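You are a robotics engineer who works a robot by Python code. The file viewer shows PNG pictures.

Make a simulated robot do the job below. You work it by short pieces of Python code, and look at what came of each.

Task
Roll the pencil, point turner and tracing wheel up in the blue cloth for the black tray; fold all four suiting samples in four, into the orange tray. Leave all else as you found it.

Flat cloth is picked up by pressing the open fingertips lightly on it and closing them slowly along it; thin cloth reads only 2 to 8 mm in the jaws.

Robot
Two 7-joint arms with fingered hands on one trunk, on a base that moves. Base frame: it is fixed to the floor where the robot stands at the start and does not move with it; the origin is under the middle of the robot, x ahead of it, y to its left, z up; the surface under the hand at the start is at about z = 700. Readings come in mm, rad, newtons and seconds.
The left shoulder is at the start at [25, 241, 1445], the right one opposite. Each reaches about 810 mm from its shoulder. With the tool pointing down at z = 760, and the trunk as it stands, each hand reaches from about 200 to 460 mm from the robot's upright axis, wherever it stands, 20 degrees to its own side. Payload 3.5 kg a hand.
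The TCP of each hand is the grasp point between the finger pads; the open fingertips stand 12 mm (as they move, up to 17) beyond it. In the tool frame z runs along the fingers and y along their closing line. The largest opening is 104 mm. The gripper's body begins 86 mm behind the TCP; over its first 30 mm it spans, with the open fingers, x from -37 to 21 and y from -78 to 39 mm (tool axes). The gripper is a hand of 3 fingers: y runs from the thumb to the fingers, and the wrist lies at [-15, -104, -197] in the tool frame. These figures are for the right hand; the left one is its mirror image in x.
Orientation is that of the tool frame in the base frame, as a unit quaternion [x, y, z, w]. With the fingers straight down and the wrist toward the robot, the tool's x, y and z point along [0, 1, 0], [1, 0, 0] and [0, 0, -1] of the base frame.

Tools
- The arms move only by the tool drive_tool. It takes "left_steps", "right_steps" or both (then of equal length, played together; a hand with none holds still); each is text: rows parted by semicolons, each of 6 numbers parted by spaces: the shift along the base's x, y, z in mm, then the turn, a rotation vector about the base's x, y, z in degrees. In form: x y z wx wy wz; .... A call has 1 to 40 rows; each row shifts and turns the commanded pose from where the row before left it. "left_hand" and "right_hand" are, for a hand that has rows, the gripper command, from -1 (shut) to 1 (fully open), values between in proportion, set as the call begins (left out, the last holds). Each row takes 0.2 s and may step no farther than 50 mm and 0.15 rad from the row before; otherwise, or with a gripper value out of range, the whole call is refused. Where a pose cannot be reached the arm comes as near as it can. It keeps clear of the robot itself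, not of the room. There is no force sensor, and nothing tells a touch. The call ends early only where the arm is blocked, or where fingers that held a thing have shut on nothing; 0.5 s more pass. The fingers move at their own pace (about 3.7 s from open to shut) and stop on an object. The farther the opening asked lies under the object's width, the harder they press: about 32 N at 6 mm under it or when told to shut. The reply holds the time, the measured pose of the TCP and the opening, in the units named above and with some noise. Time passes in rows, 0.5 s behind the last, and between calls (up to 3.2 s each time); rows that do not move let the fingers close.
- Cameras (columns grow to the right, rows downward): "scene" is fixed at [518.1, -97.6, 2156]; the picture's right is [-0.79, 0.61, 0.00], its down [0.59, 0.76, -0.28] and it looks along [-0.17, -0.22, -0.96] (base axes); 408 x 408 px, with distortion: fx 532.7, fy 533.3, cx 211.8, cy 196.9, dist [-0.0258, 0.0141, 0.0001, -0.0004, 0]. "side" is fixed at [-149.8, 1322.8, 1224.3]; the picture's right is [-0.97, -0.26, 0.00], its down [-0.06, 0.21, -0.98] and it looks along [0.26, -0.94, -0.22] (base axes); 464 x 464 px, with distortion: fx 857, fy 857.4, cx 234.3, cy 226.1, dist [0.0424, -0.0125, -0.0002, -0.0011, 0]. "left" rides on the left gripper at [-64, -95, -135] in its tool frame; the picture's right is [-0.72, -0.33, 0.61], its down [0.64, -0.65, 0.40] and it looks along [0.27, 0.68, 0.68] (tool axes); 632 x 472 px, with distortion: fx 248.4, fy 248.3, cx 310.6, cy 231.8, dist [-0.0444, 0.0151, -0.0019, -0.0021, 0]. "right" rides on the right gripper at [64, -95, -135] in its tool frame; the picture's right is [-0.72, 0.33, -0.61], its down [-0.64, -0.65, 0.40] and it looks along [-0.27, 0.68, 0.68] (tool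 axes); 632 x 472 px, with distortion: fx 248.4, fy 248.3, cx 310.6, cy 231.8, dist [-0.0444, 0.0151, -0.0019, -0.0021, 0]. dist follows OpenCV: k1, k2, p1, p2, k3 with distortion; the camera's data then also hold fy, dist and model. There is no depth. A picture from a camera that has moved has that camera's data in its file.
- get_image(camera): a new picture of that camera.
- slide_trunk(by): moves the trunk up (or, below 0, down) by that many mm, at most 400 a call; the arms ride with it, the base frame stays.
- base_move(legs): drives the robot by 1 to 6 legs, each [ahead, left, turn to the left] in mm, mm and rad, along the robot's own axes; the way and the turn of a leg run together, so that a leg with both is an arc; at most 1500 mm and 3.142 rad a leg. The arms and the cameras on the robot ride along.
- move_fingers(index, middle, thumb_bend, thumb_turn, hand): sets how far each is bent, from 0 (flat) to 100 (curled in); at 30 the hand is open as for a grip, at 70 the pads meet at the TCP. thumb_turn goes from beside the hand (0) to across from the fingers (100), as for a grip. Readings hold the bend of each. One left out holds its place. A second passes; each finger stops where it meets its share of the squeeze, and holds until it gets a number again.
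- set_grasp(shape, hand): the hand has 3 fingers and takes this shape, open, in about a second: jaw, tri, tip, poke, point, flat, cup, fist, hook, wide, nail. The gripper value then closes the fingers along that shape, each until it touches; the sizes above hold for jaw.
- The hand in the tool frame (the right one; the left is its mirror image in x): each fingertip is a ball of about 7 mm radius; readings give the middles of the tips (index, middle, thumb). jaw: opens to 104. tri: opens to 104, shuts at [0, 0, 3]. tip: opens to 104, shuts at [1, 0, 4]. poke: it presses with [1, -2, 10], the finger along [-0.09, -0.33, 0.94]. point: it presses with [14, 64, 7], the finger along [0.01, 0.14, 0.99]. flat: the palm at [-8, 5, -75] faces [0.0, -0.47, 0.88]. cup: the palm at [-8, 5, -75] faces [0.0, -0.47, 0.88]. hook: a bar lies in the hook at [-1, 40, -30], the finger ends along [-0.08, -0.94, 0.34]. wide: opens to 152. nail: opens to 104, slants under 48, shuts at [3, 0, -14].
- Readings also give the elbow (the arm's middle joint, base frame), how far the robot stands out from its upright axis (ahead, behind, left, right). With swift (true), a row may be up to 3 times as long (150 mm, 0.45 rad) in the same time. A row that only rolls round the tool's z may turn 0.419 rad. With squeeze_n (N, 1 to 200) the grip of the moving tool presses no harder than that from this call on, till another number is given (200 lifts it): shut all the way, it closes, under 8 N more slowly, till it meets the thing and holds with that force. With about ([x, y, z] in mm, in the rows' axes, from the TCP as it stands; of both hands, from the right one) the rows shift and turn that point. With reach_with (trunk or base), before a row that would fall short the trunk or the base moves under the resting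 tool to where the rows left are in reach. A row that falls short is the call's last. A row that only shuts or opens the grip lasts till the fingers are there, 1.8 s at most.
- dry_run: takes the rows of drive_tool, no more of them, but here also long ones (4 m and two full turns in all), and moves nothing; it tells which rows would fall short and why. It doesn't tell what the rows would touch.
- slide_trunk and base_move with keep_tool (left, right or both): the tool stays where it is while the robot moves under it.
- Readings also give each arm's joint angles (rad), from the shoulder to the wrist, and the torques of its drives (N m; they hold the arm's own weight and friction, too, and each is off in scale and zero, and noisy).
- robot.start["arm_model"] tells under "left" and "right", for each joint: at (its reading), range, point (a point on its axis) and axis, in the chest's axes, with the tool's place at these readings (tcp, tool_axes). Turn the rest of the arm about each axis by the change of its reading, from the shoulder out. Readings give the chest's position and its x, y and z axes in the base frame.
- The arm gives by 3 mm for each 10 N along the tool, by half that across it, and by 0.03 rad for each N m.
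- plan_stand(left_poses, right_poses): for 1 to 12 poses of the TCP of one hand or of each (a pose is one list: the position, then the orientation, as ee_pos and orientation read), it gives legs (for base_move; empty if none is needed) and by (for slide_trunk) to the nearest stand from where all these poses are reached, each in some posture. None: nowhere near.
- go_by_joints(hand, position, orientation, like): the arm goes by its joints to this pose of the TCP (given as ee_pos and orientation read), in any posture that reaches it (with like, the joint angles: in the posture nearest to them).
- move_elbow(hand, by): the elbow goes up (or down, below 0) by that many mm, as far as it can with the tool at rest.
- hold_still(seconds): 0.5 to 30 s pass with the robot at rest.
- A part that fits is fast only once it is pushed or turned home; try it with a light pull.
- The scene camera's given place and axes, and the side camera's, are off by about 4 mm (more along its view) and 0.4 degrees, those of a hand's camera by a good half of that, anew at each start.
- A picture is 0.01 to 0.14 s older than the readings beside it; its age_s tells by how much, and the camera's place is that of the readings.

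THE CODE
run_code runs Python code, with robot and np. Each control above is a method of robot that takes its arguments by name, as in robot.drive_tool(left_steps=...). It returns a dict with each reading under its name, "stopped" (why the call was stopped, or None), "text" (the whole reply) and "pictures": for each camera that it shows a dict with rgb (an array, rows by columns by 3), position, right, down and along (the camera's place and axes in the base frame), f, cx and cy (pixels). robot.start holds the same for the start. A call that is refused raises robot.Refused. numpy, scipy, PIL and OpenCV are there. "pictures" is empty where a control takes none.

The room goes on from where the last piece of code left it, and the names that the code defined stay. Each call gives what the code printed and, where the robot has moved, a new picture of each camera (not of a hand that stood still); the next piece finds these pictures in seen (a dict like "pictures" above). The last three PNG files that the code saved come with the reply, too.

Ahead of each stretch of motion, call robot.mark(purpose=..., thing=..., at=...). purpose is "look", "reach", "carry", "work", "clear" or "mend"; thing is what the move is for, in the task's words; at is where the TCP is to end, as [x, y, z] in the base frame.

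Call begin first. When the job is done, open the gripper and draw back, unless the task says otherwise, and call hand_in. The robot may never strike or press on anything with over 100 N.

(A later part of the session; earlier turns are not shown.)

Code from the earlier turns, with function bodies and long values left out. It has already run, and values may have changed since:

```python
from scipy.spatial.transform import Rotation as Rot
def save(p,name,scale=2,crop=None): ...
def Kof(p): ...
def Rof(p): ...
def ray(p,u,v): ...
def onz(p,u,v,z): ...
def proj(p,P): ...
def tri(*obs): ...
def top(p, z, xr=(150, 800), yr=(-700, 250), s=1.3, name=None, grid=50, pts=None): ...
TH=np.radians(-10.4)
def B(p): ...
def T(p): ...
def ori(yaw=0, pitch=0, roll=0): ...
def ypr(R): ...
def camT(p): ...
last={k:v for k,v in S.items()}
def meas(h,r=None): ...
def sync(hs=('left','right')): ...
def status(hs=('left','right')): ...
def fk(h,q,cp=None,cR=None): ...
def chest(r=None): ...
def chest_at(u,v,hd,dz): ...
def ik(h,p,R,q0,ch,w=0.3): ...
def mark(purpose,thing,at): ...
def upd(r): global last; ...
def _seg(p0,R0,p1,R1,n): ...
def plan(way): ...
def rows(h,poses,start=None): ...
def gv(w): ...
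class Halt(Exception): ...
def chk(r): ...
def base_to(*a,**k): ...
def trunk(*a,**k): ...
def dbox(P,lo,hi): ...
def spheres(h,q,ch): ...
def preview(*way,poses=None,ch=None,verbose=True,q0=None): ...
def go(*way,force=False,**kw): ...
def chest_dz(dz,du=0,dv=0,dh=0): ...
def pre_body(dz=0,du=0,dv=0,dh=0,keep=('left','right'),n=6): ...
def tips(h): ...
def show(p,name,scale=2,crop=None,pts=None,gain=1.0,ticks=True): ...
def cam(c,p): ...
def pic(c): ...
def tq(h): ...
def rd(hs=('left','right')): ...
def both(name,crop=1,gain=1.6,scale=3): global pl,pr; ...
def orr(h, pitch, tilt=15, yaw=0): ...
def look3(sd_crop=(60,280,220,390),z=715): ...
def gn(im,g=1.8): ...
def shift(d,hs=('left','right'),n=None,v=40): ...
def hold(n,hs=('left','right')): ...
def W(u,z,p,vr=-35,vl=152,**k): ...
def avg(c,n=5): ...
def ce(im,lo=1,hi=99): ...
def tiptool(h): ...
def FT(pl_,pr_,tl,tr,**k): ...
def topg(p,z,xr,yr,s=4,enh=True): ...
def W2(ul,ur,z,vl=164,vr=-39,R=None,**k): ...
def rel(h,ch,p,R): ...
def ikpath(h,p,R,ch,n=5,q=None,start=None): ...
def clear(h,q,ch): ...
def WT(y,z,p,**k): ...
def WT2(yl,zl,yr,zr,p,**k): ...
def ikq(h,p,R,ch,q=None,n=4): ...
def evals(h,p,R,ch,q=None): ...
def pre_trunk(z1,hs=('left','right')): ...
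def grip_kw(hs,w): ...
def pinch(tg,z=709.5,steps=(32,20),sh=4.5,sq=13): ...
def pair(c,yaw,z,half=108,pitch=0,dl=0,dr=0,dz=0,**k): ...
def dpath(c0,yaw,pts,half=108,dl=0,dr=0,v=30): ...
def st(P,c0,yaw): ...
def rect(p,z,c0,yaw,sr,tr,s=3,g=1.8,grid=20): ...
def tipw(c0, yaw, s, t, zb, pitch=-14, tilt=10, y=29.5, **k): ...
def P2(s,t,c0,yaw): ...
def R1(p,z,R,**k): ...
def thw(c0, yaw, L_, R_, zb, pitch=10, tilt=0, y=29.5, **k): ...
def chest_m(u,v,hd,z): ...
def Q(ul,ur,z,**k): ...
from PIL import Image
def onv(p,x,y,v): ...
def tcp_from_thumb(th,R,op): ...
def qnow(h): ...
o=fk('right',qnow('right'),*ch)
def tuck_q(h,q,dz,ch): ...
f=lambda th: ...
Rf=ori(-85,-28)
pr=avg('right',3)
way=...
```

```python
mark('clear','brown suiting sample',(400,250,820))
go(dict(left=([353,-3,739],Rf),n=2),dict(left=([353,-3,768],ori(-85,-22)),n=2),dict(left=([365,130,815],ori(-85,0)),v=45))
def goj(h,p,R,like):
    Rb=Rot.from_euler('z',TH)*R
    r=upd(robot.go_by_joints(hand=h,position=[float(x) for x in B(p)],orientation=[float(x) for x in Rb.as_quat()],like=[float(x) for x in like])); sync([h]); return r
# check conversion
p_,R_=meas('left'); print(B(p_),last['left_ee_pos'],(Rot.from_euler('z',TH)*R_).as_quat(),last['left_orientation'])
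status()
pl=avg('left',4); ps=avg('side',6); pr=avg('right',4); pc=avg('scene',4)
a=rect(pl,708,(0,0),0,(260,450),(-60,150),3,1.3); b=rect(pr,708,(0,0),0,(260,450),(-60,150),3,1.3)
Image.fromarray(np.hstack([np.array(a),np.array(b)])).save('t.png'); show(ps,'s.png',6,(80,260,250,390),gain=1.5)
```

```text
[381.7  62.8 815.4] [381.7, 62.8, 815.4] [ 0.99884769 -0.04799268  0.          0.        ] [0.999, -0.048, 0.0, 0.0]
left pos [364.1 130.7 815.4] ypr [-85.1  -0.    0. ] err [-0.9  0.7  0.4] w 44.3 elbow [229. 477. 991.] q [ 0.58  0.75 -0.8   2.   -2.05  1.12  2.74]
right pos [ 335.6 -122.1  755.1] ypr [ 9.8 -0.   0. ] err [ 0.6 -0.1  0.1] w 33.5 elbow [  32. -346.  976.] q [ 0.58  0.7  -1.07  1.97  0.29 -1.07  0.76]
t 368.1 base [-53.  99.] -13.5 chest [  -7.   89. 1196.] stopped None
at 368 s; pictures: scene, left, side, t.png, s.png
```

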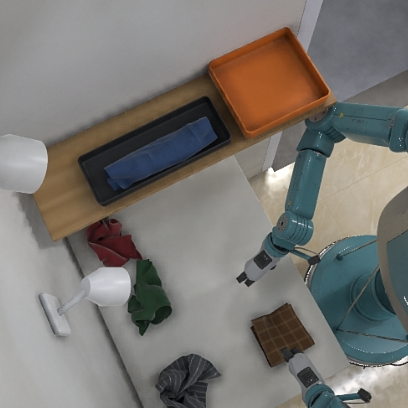

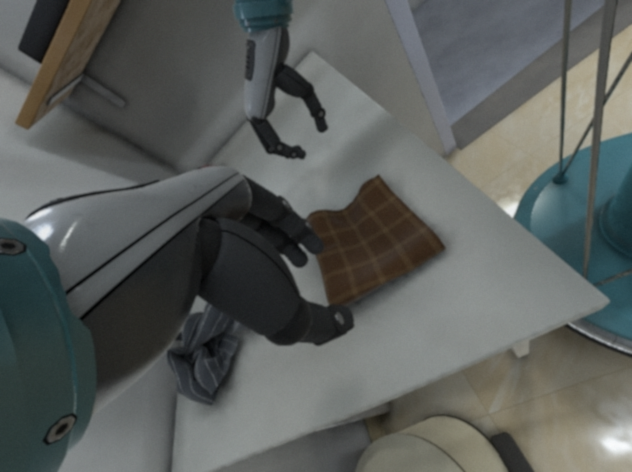

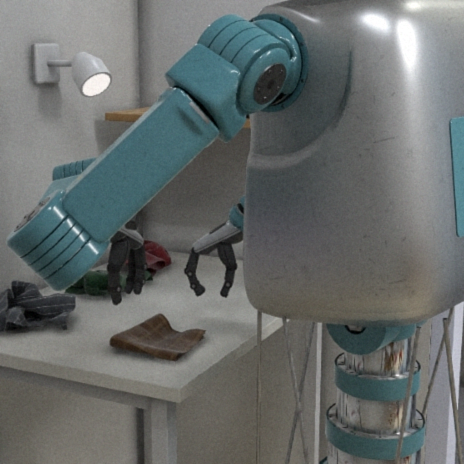

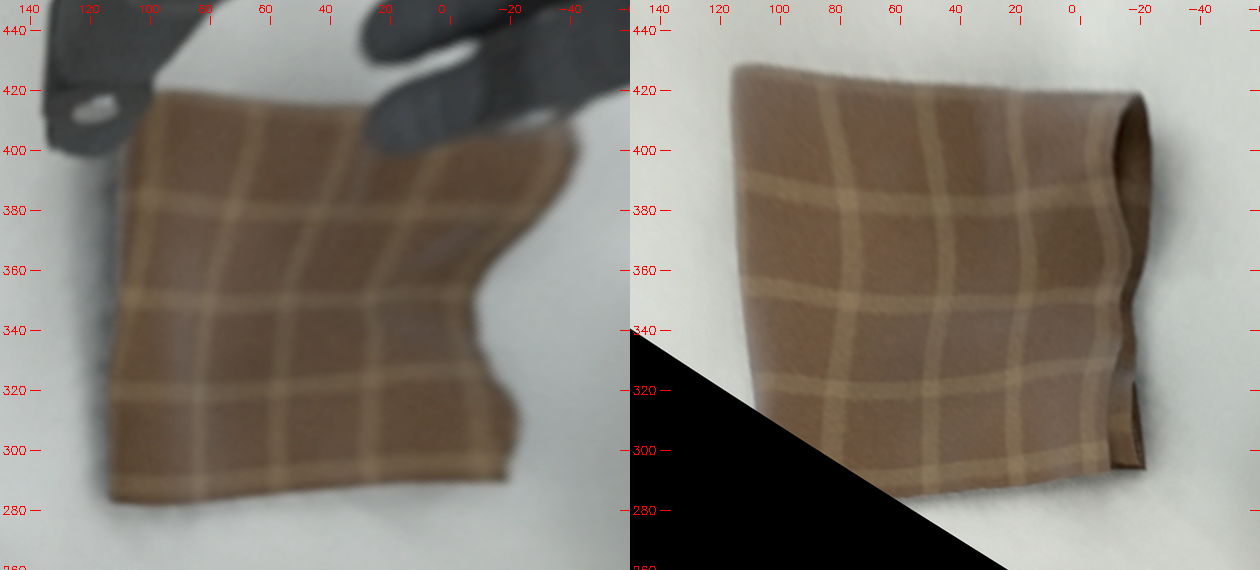

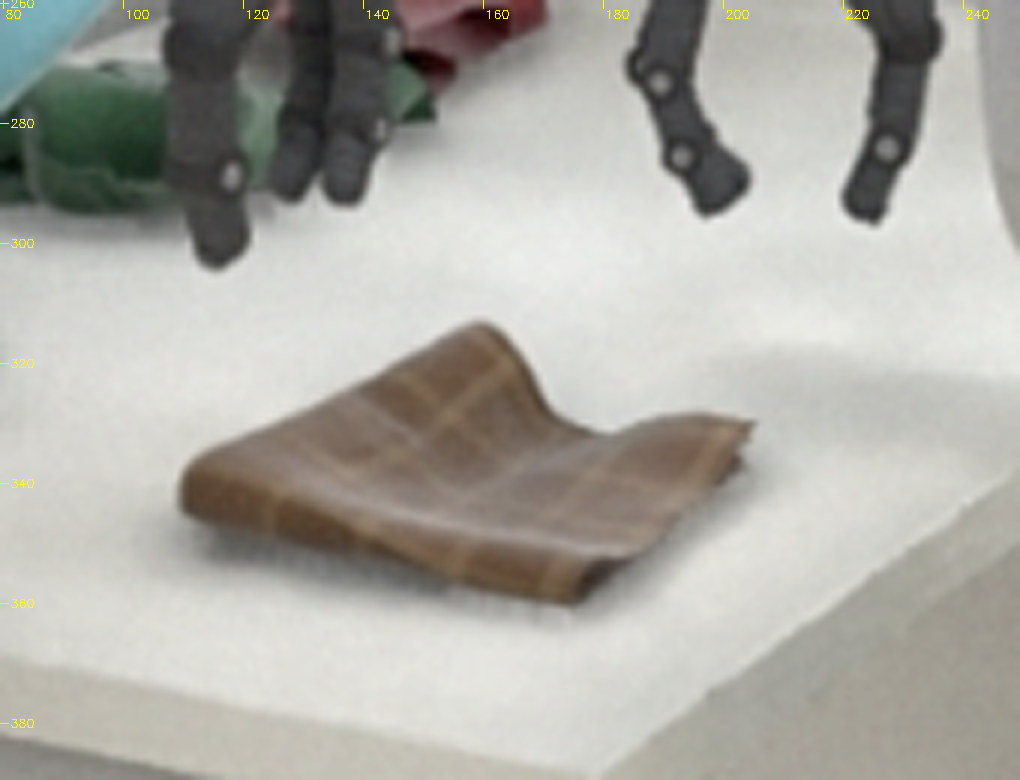

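```python
goj('left',[420,250,830],ori(-10,0),[0.3,0.48,-0.76,2.0,-0.3,-1.4,1.1])
status(['left'])
mark('work','brown suiting sample (press the fold)',(407,45,715))
way=[dict(right=([385,-10,770],ori(25,0)),v=35),dict(right=([407,45,755],ori(60,0)),v=35)]
go(*way,R=70)
status(['right']); print(clear('right',qnow('right'),chest()))
preview(dict(right=([407,45,745],ori(88,0))),dict(right=([407,45,715],ori(88,0))))
```

```text
left pos [419.4 250.5 829.9] ypr [-10.    0.   -0.2] err [0. 0. 0.] w 44.3 elbow [127. 466. 935.] q [ 0.12  0.57 -0.25  2.25  0.23 -1.46  0.59]
t 371.7 base [-53.  99.] -13.5 chest [  -7.   89. 1196.] stopped None
Traceback (most recent call last):
  File "code159", line 5, in <module>
    go(*way,R=70)
    ~~^^^^^^^^^^^
  File "code7", line 42, in go
    if w[0]<8 or e>6: raise Halt(f'precheck {h} {w} {e}')
                      ^^^^^^^^^^^^^^^^^^^^^^^^^^^^^^^^^^^
Halt: precheck right (-20, 'shelf', 5, 2) 0.0015834689625853727
at 372 s; pictures: scene, left, side
```

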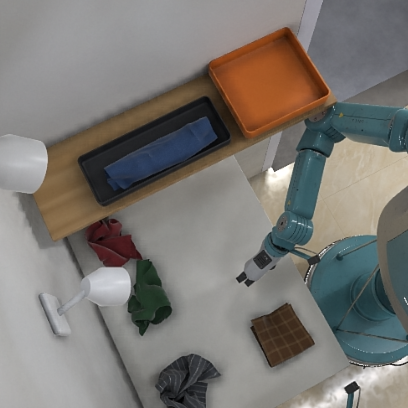

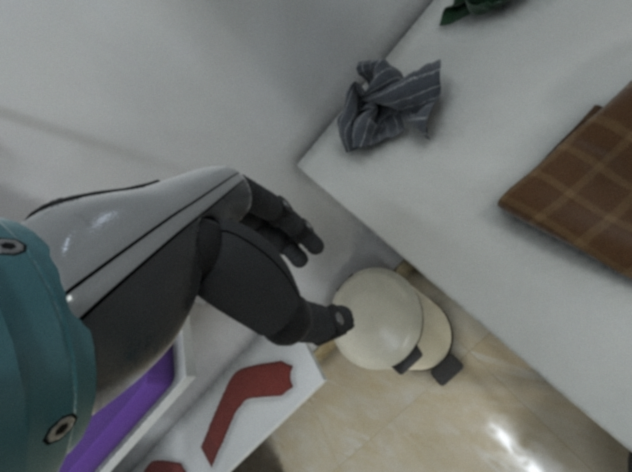

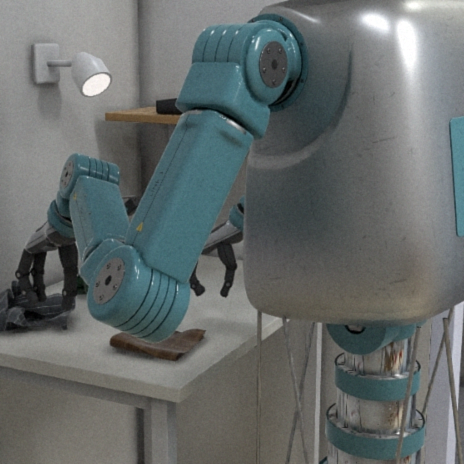

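```python
def trace(h,*way,q0=None,ch=None):
    out=plan(*way); 
    ch=ch or chest(); q=qnow(h) if q0 is None else q0
    return out
o=trace('right',dict(right=([345,0,755],ori(0,0)),v=35)); print(type(o), {k:(type(v),len(v)) for k,v in o.items()}); print(o['right'][0])
def trace(h,*way,q0=None,ch=None):
    out=plan(*way); ch=ch or chest(); q=qnow(h) if q0 is None else q0
    for p,R in out[h]:
        r=ik(h,p,R,q,ch); q=r[0]
        print(np.round(p),np.round(fk(h,q,*ch)[2][3]),clear(h,q,ch),np.round(q,2))
    return q
trace('right',dict(right=([350,20,758],ori(0,0)),v=35),dict(right=([407,45,755],ori(60,0)),v=35),dict(right=([407,45,745],ori(88,0))))
```

```text
Traceback (most recent call last):
  File "code160", line 5, in <module>
    o=trace('right',dict(right=([345,0,755],ori(0,0)),v=35)); print(type(o), {k:(type(v),len(v)) for k,v in o.items()}); print(o['right'][0])
  File "code160", line 2, in trace
    out=plan(*way);
  File "code5", line 26, in plan
    tg={};n=w.get('n',1)
            ^^^^^
AttributeError: 'str' object has no attribute 'get'
at 372 s; pictures: none, as the robot has not moved
```

```python
o=plan([dict(right=([345,0,755],ori(0,0)),v=35)]); print(type(o), o['right'][0])
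def trace(h,*way,q0=None,ch=None):
    out=plan(way); ch=ch or chest(); q=qnow(h) if q0 is None else q0
    for p,R in out[h]:
        r=ik(h,p,R,q,ch); q=r[0]
        print(np.round(p),np.round(fk(h,q,*ch)[2][3]),clear(h,q,ch),np.round(q,2))
    return q
trace('right',dict(right=([350,20,758],ori(0,0)),v=35),dict(right=([407,45,755],ori(60,0)),v=35),dict(right=([407,45,745],ori(88,0))))
```

```text
<class 'dict'> (array([337.5, -91.5, 755. ]), Rotation.from_matrix(array([[-0.13052619,  0.99144486,  0.        ],
                            [ 0.99144486,  0.13052619,  0.        ],
                            [ 0.        ,  0.        , -1.        ]])))
[338. -94. 756.] [  50. -331.  970.] (3, 'shelf', 5) [ 0.63  0.62 -1.15  1.96  0.22 -1.14  0.87]
[341. -65. 756.] [  70. -314.  966.] (12, 'shelf', 5) [ 0.68  0.55 -1.24  1.94  0.17 -1.21  0.97]
[344. -37. 757.] [  93. -296.  966.] (21, 'shelf', 5) [ 0.75  0.47 -1.33  1.91  0.14 -1.27  1.08]
[347.  -8. 757.] [ 117. -276.  970.] (32, 'shelf', 5) [ 0.82  0.38 -1.42  1.86  0.13 -1.33  1.2 ]
[350.  20. 758.] [ 141. -254.  977.] (45, 'shelf', 5) [ 0.89  0.29 -1.51  1.8   0.14 -1.38  1.32]
[356.  23. 758.] [ 145. -260.  984.] (36, 'shelf', 5) [ 0.92  0.31 -1.52  1.79  0.19 -1.28  1.22]
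[363.  26. 757.] [ 150. -266.  991.] (27, 'shelf', 5) [ 0.95  0.32 -1.54  1.77  0.25 -1.18  1.12]
[369.  28. 757.] [ 155. -270.  999.] (20, 'shelf', 5) [ 0.99  0.33 -1.55  1.74  0.32 -1.08  1.01]
[375.  31. 757.] [ 162. -273. 1008.] (14, 'shelf', 5) [ 1.03  0.34 -1.57  1.7   0.41 -0.98  0.89]
[382.  34. 756.] [ 169. -274. 1018.] (9, 'shelf', 5) [ 1.07  0.33 -1.6   1.65  0.52 -0.88  0.75]
[388.  37. 756.] [ 179. -273. 1029.] (8, 'shelf', 5) [ 1.12  0.32 -1.64  1.59  0.64 -0.78  0.6 ]
[394.  39. 756.] [ 189. -270. 1042.] (10, 'shelf', 5) [ 1.18  0.3  -1.69  1.53  0.8  -0.69  0.43]
[401.  42. 755.] [ 201. -264. 1056.] (16, 'shelf', 5) [ 1.25  0.27 -1.75  1.45  1.01 -0.6   0.22]
[407.  45. 755.] [ 212. -254. 1069.] (26, 'shelf', 5) [ 1.31  0.23 -1.83  1.37  1.27 -0.53 -0.05]
[407.  45. 752.] [ 215. -248. 1071.] (32, 'shelf', 5) [ 1.32  0.21 -1.84  1.3   1.51 -0.53 -0.37]
[407.  45. 750.] [ 217. -240. 1070.] (40, 'shelf', 5) [ 1.31  0.18 -1.83  1.22  1.71 -0.58 -0.67]
[407.  45. 748.] [ 219. -230. 1066.] (50, 'shelf', 5) [ 1.3   0.15 -1.8   1.13  1.86 -0.66 -0.93]
[407.  45. 745.] [ 221. -218. 1063.] (62, 'shelf', 5) [ 1.28  0.11 -1.78  1.03  1.96 -0.76 -1.14]
at 372 s; pictures: none, as the robot has not moved
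```

```python
go(dict(right=([385,45,760],ori(10,0)),v=35),R=70,force=True)
status(['right']); print(clear('right',qnow('right'),chest()))
trace('right',dict(right=([407,45,745],ori(88,0))))
```

```text
right pos [385.9  45.1 760.1] ypr [ 9.8 -0.1 -0.1] err [0.9 0.1 0.1] w 67.5 elbow [ 117. -209.  943.] q [ 0.7   0.16 -1.19  1.65  0.11 -1.26  0.84]
t 373.2 base [-53.  99.] -13.5 chest [  -7.   89. 1196.] stopped None
(101, 'shelf', 5)
[387.  45. 759.] [ 120. -221.  949.] (88, 'shelf', 5) [ 0.73  0.19 -1.21  1.64  0.2  -1.18  0.73]
[389.  45. 757.] [ 126. -231.  956.] (76, 'shelf', 5) [ 0.77  0.22 -1.23  1.63  0.31 -1.1   0.62]
[391.  45. 756.] [ 134. -239.  965.] (64, 'shelf', 5) [ 0.81  0.24 -1.25  1.6   0.42 -1.02  0.49]
[393.  45. 755.] [ 142. -246.  974.] (53, 'shelf', 5) [ 0.86  0.26 -1.29  1.56  0.55 -0.95  0.34]
[395.  45. 753.] [ 151. -251.  985.] (44, 'shelf', 5) [ 0.91  0.27 -1.33  1.52  0.7  -0.88  0.19]
[397.  45. 752.] [ 162. -253.  996.] (37, 'shelf', 5) [ 0.97  0.27 -1.37  1.46  0.86 -0.82  0.01]
[399.  45. 750.] [ 172. -252. 1007.] (33, 'shelf', 5) [ 1.02  0.26 -1.42  1.4   1.04 -0.78 -0.2 ]
[401.  45. 749.] [ 182. -248. 1016.] (35, 'shelf', 5) [ 1.07  0.24 -1.46  1.32  1.23 -0.77 -0.42]
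[403.  45. 748.] [ 189. -240. 1022.] (41, 'shelf', 5) [ 1.09  0.21 -1.48  1.23  1.4  -0.79 -0.66]
[405.  45. 746.] [ 197. -230. 1028.] (51, 'shelf', 5) [ 1.12  0.17 -1.49  1.14  1.55 -0.83 -0.88]
[407.  45. 745.] [ 204. -216. 1032.] (64, 'shelf', 5) [ 1.14  0.12 -1.5   1.03  1.66 -0.9  -1.09]
at 373 s; pictures: scene, right, side
```

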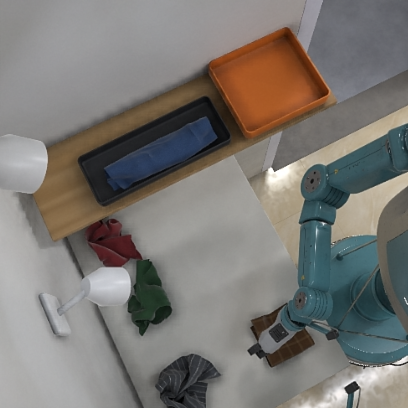

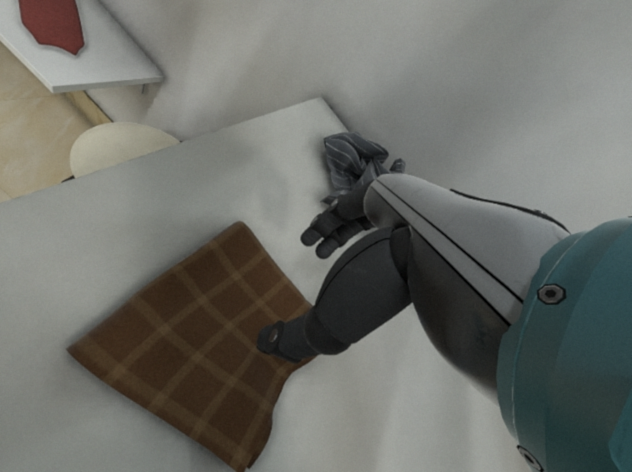

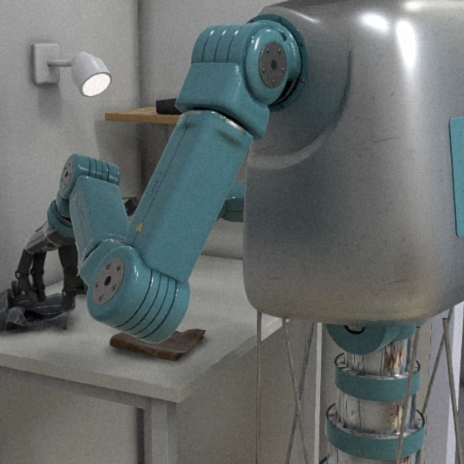

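```python
Ry=ori(88,0)
go(dict(right=([405,45,752],Ry)),dict(right=([405,45,722],Ry),n=2),dict(right=([405,45,713.5],Ry),n=2))
status(['right']); print(np.round(tips('right'),1))
pl=avg('left',4); ps=avg('side',6); pr=avg('right',4)
show(pr,'r.png',2,None,gain=1.4); show(ps,'s.png',6,(80,260,250,390),gain=1.5)
```

```text
right pos [406.2  45.7 713.9] ypr [87.8  0.5  0.1] err [1.2 0.7 0.4] w 68.3 elbow [ 190. -193. 1005.] q [ 1.01  0.05 -1.32  0.89  1.54 -0.96 -1.21]
t 376.4 base [-53.  99.] -13.5 chest [  -7.   89. 1196.] stopped None
[[401.8  87.4 710.3]
 [418.6  86.9 710.8]
 [404.5   2.5 711.1]]
at 376 s; pictures: scene, right, side, r.png, s.png
```

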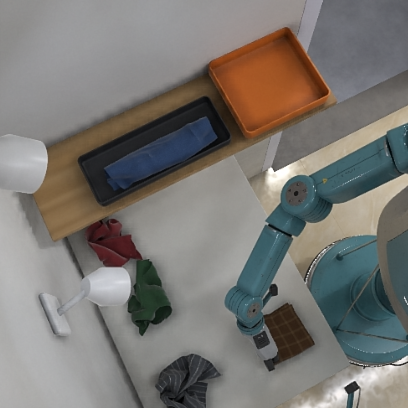

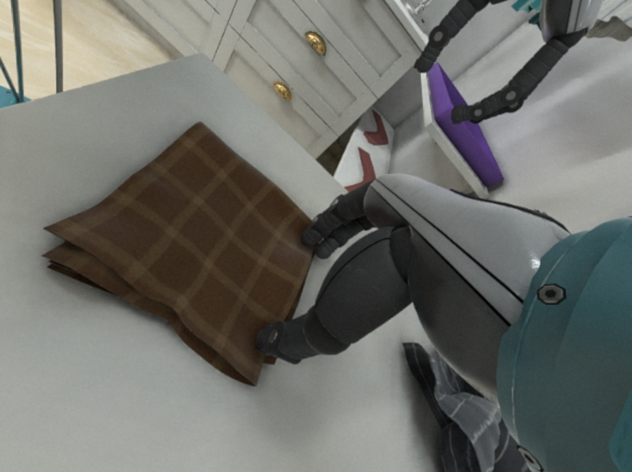

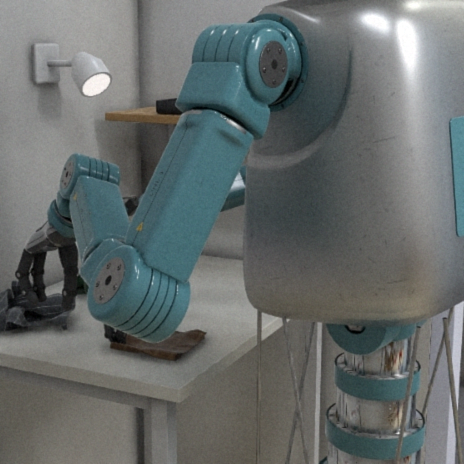

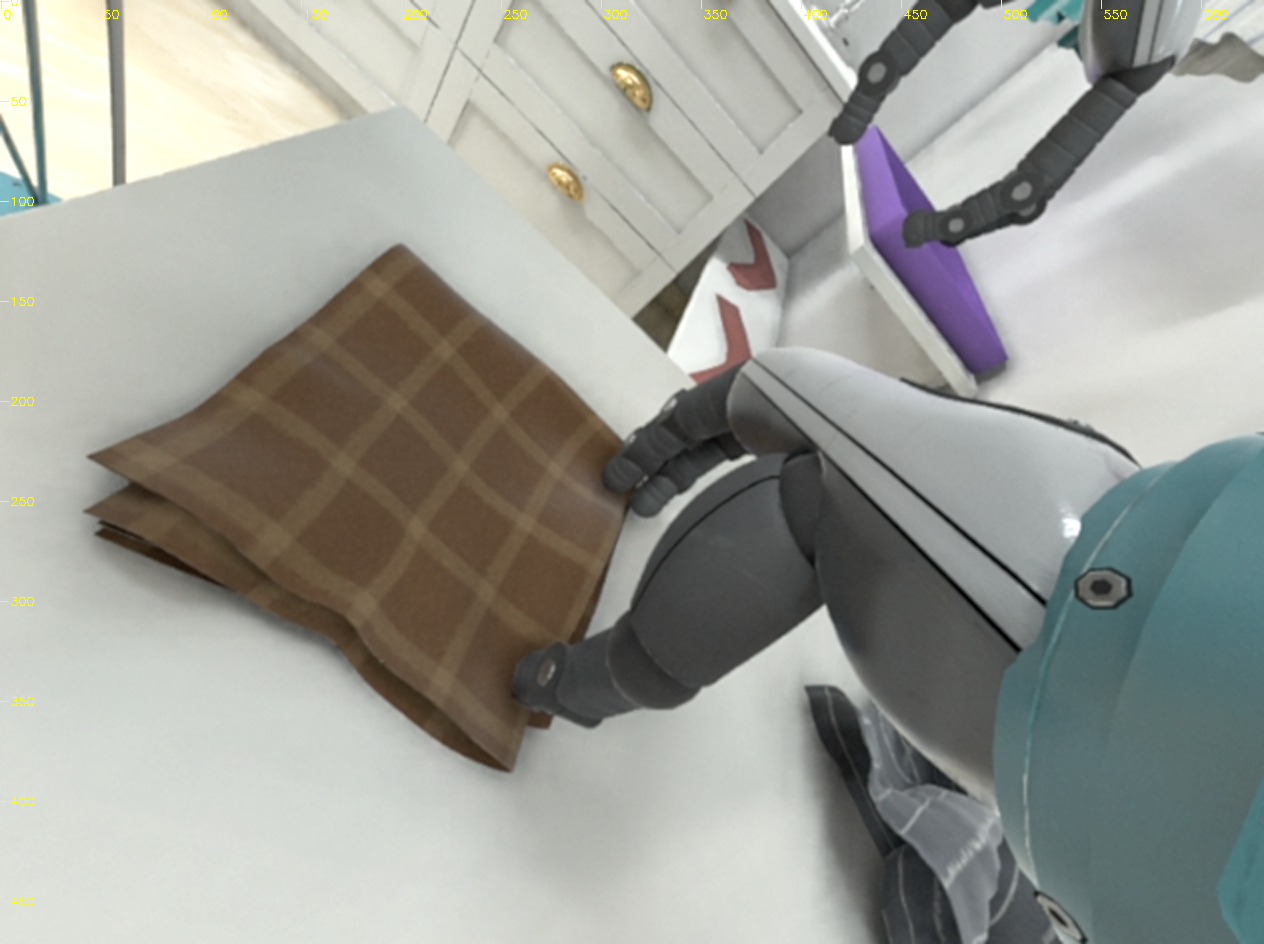

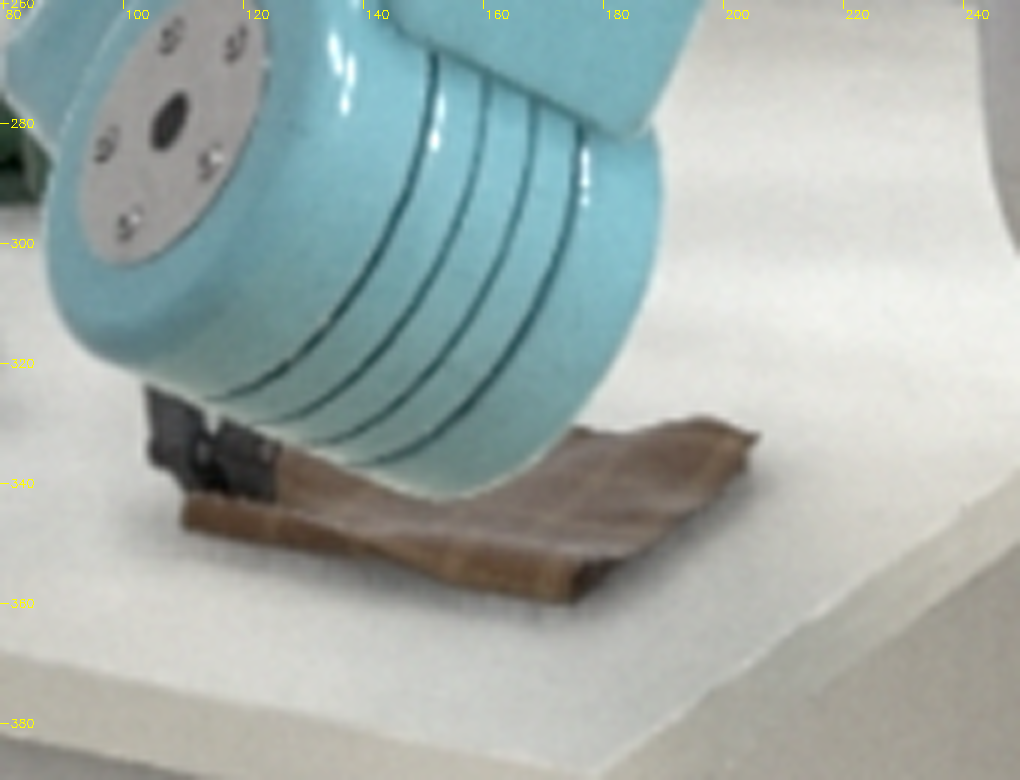

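```python
mark('reach','brown suiting sample',(348,104,712))
go(dict(right=([404,47,738],Ry),n=2),dict(right=([350,103,740],ori(90,0)),v=25),R=34)
pr=avg('right',4); ps=avg('side',4)
b=rect(pr,708,(0,0),0,(260,450),(-60,150),3,1.3); Image.fromarray(np.array(b)).save('t.png')
show(pr,'r.png',2,None,gain=1.4);show(ps,'s.png',6,(80,260,250,390),gain=1.5)
status(['right'])
```

```text
right pos [350.7 103.4 740.2] ypr [90.   0.4 -0.1] err [0.7 0.4 0.2] w 32.9 elbow [ 184. -205. 1002.] q [ 1.01  0.1  -1.44  1.25  1.37 -0.91 -0.85]
t 378.1 base [-53.  99.] -13.5 chest [  -7.   89. 1196.] stopped None
at 378 s; pictures: scene, right, side, t.png, r.png, s.png
```

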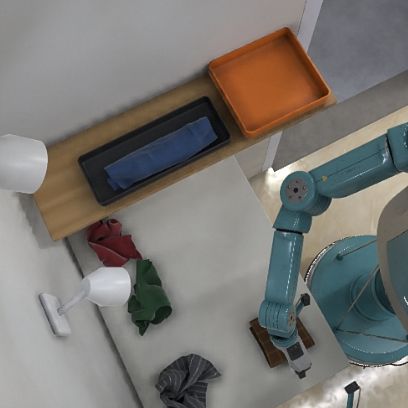

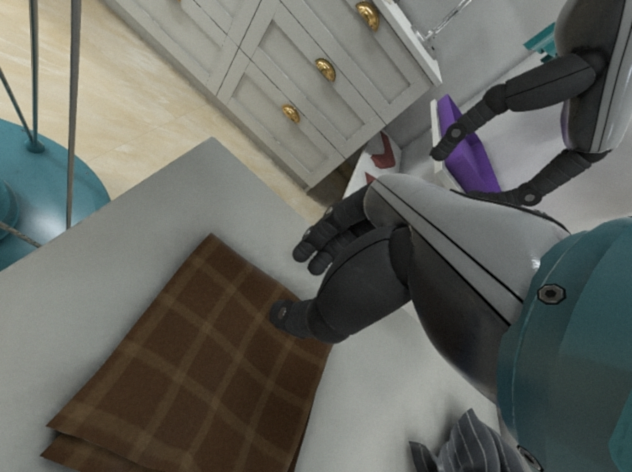

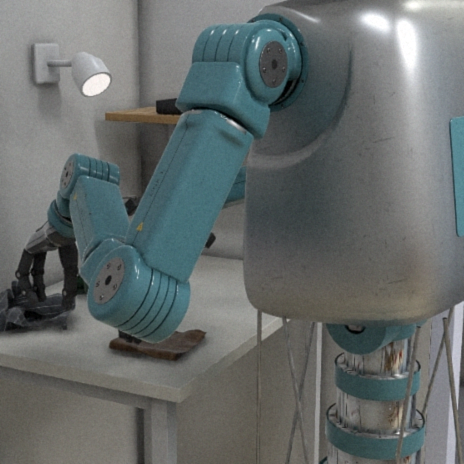

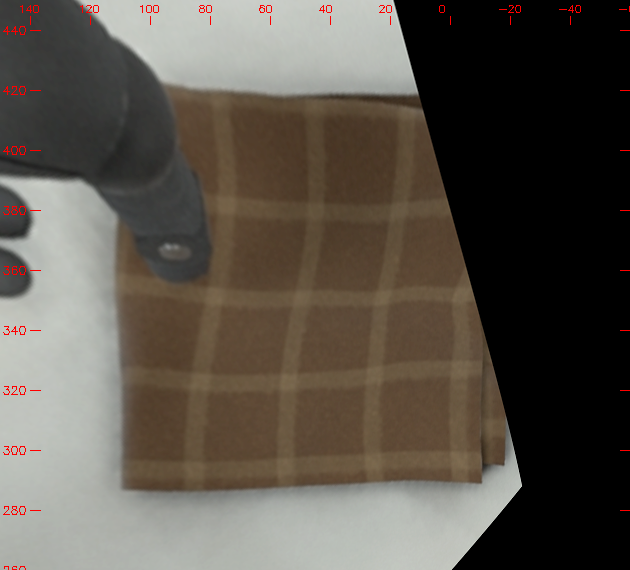

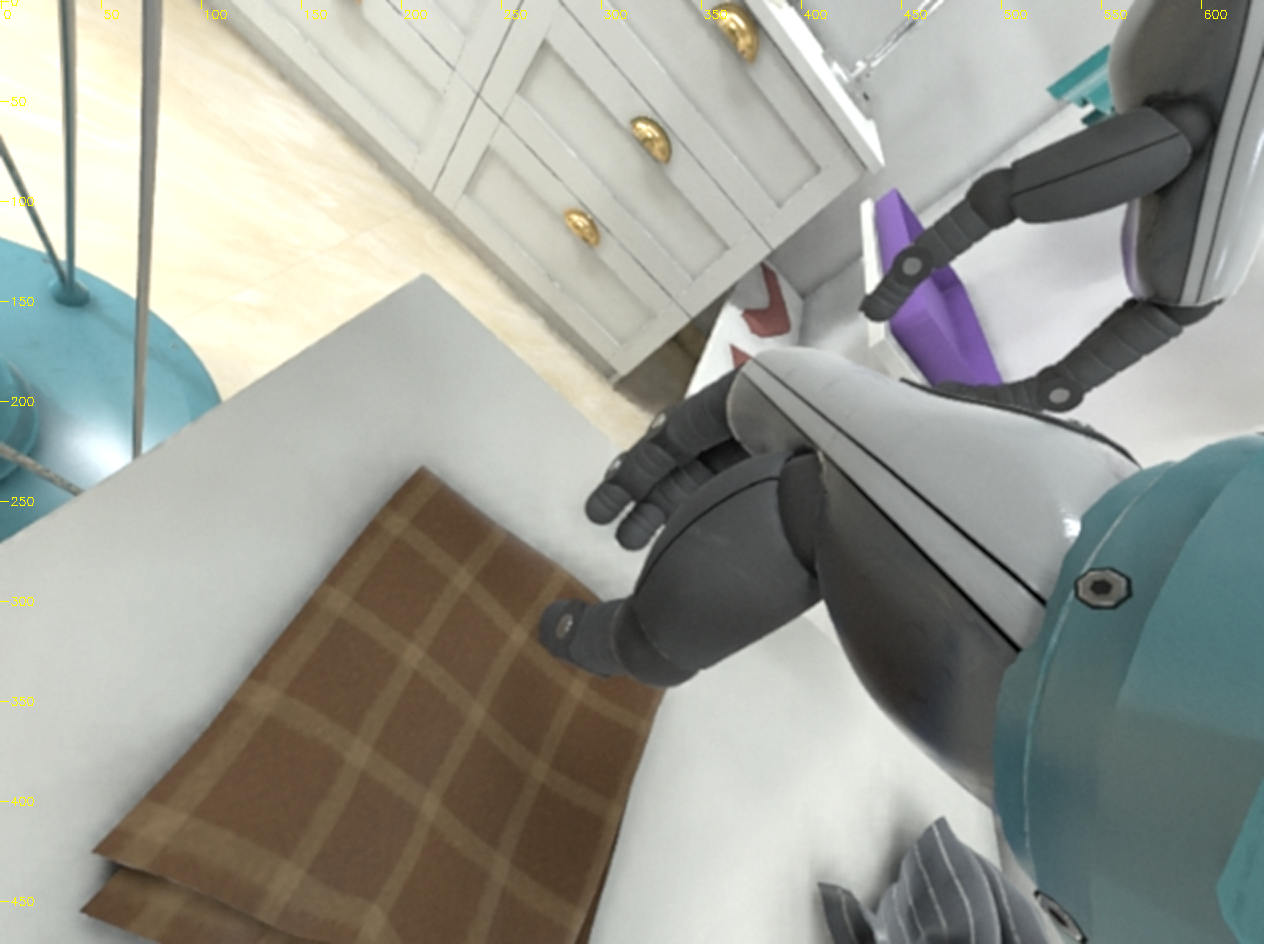

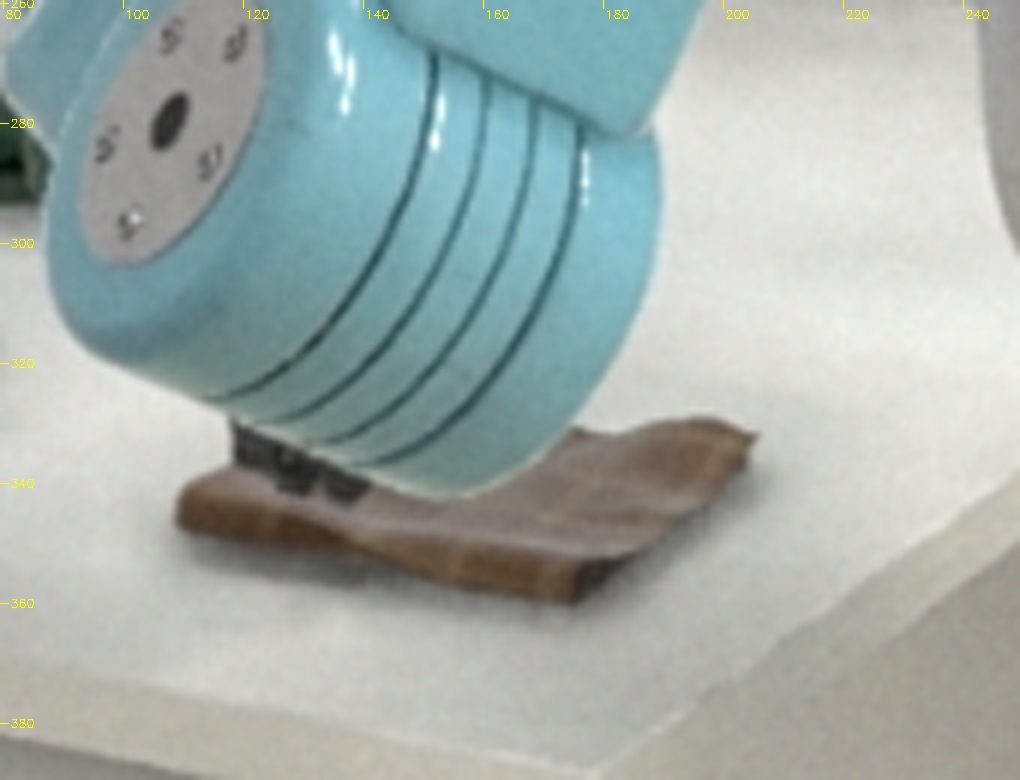

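```python
R9=ori(90,0)
go(dict(right=([349,103,720],R9),n=2),dict(right=([349,103,711.3],R9),n=2))
go(dict(right=([349,87,711.3],R9),n=5),dict(right=([349,87,711.3],R9),n=2),R=0,squeeze_n=13)
status(['right']); print(np.round(tips('right'),1))
pr=avg('right',4); ps=avg('side',4)
show(pr,'r.png',3,(0,130,420,472),gain=1.4);show(ps,'s.png',6,(80,260,250,390),gain=1.5)
```

```text
right pos [349.1  89.3 714.2] ypr [90.   0.5 -0.1] err [0.1 2.3 2.9] w 0.0 elbow [ 175. -207.  992.] q [ 0.96  0.11 -1.43  1.18  1.4  -0.88 -0.95]
t 381.0 base [-53.  99.] -13.5 chest [  -7.   89. 1196.] stopped None
[[342.8  89.6 710.8]
 [360.2  93.3 710.5]
 [348.8  76.9 709.7]]
at 381 s; pictures: scene, right, side, r.png, s.png
```

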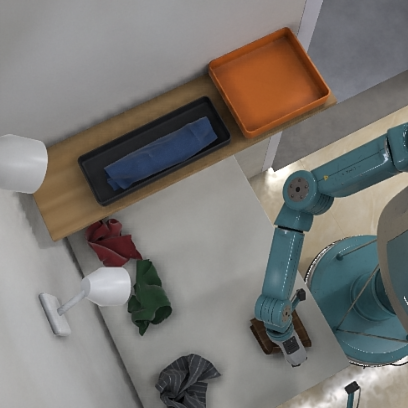

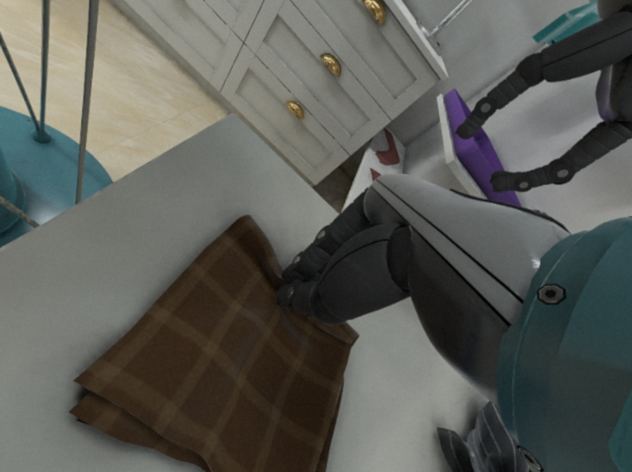

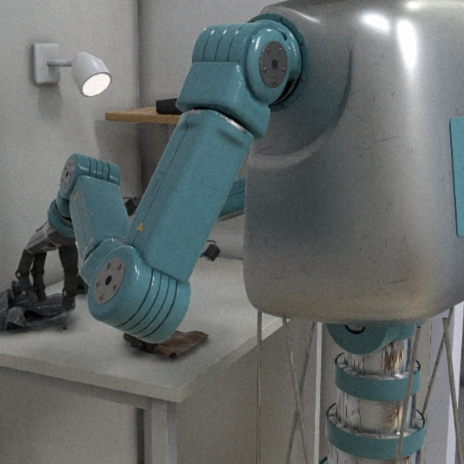

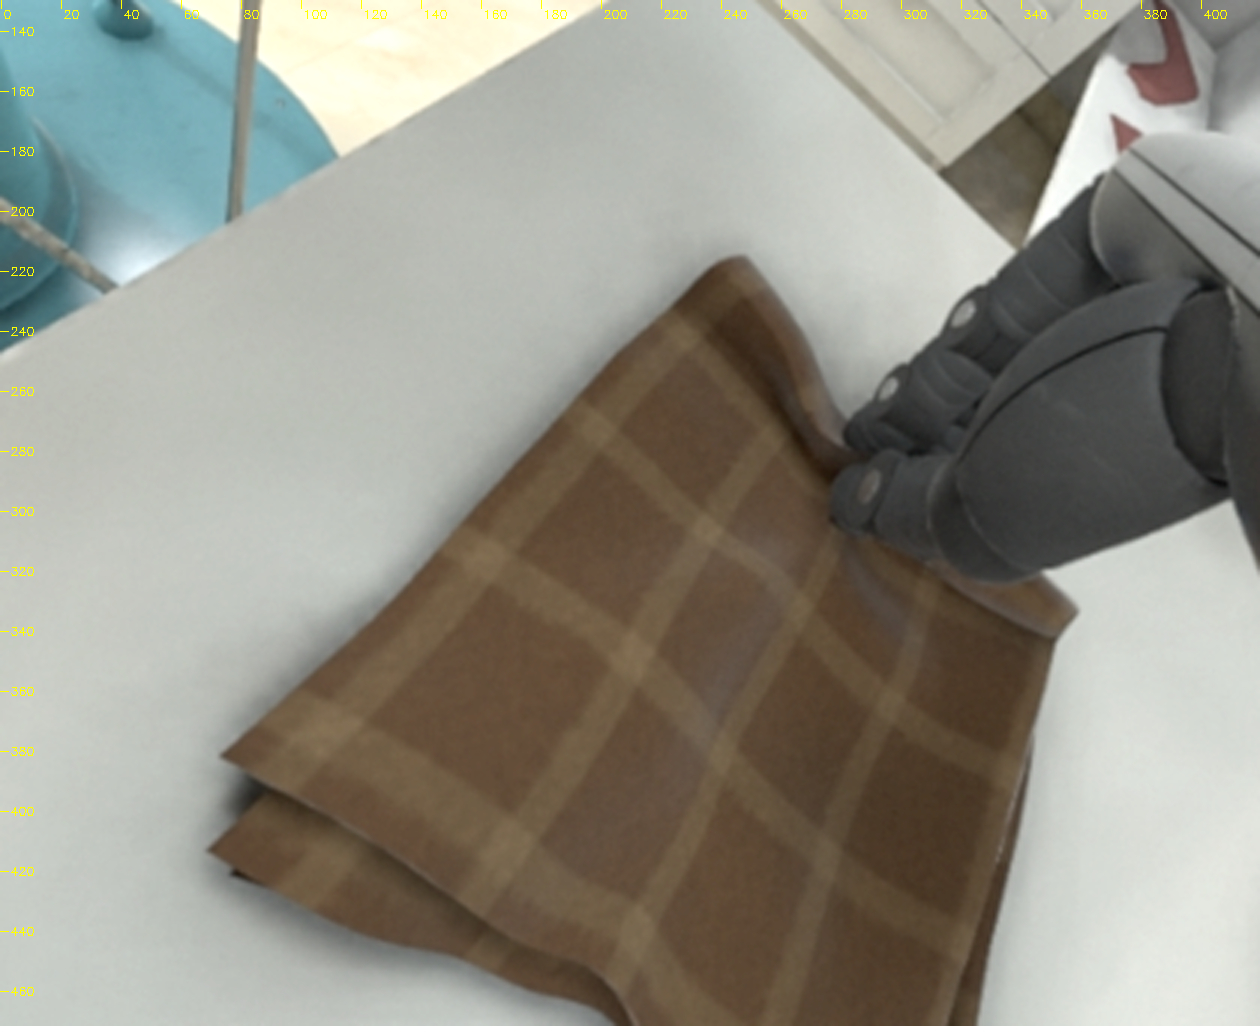

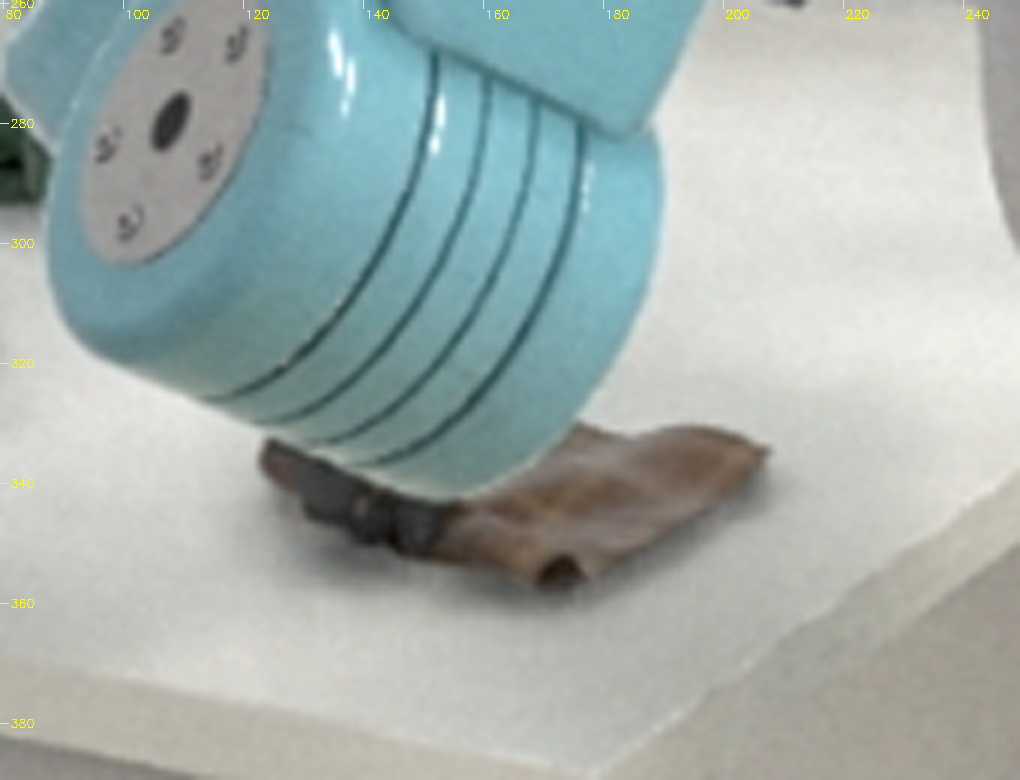

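```python
mark('carry','brown suiting sample',(185,-462,1090))
go(dict(right=([349,85,730],R9),n=2),dict(right=([349,70,770],R9),n=3),dict(right=([349,45,840],R9),n=3))
status(['right']); print(np.round(tiptool('right'),1))
pr=avg('right',4); ps=avg('side',4); pl=avg('left',3)
show(pr,'r.png',3,(100,130,520,472),gain=1.4);show(ps,'s.png',5,(80,220,280,390),gain=1.5); show(pl,'l.png',2,gain=1.4)
```

```text
right pos [349.5  45.8 840.5] ypr [89.8  0.4 -0.1] err [0.5 0.8 0.5] w 0.0 elbow [ 187. -276. 1043.] q [ 1.15  0.32 -1.35  1.6   1.44 -1.07 -0.7 ]
t 383.4 base [-53.  99.] -13.5 chest [  -7.   89. 1196.] stopped None
[[  2.7   3.2   4.5]
 [-10.8   2.3   3.9]
 [ -1.2 -10.    3.5]]
at 384 s; pictures: scene, right, side, r.png, s.png, l.png
```

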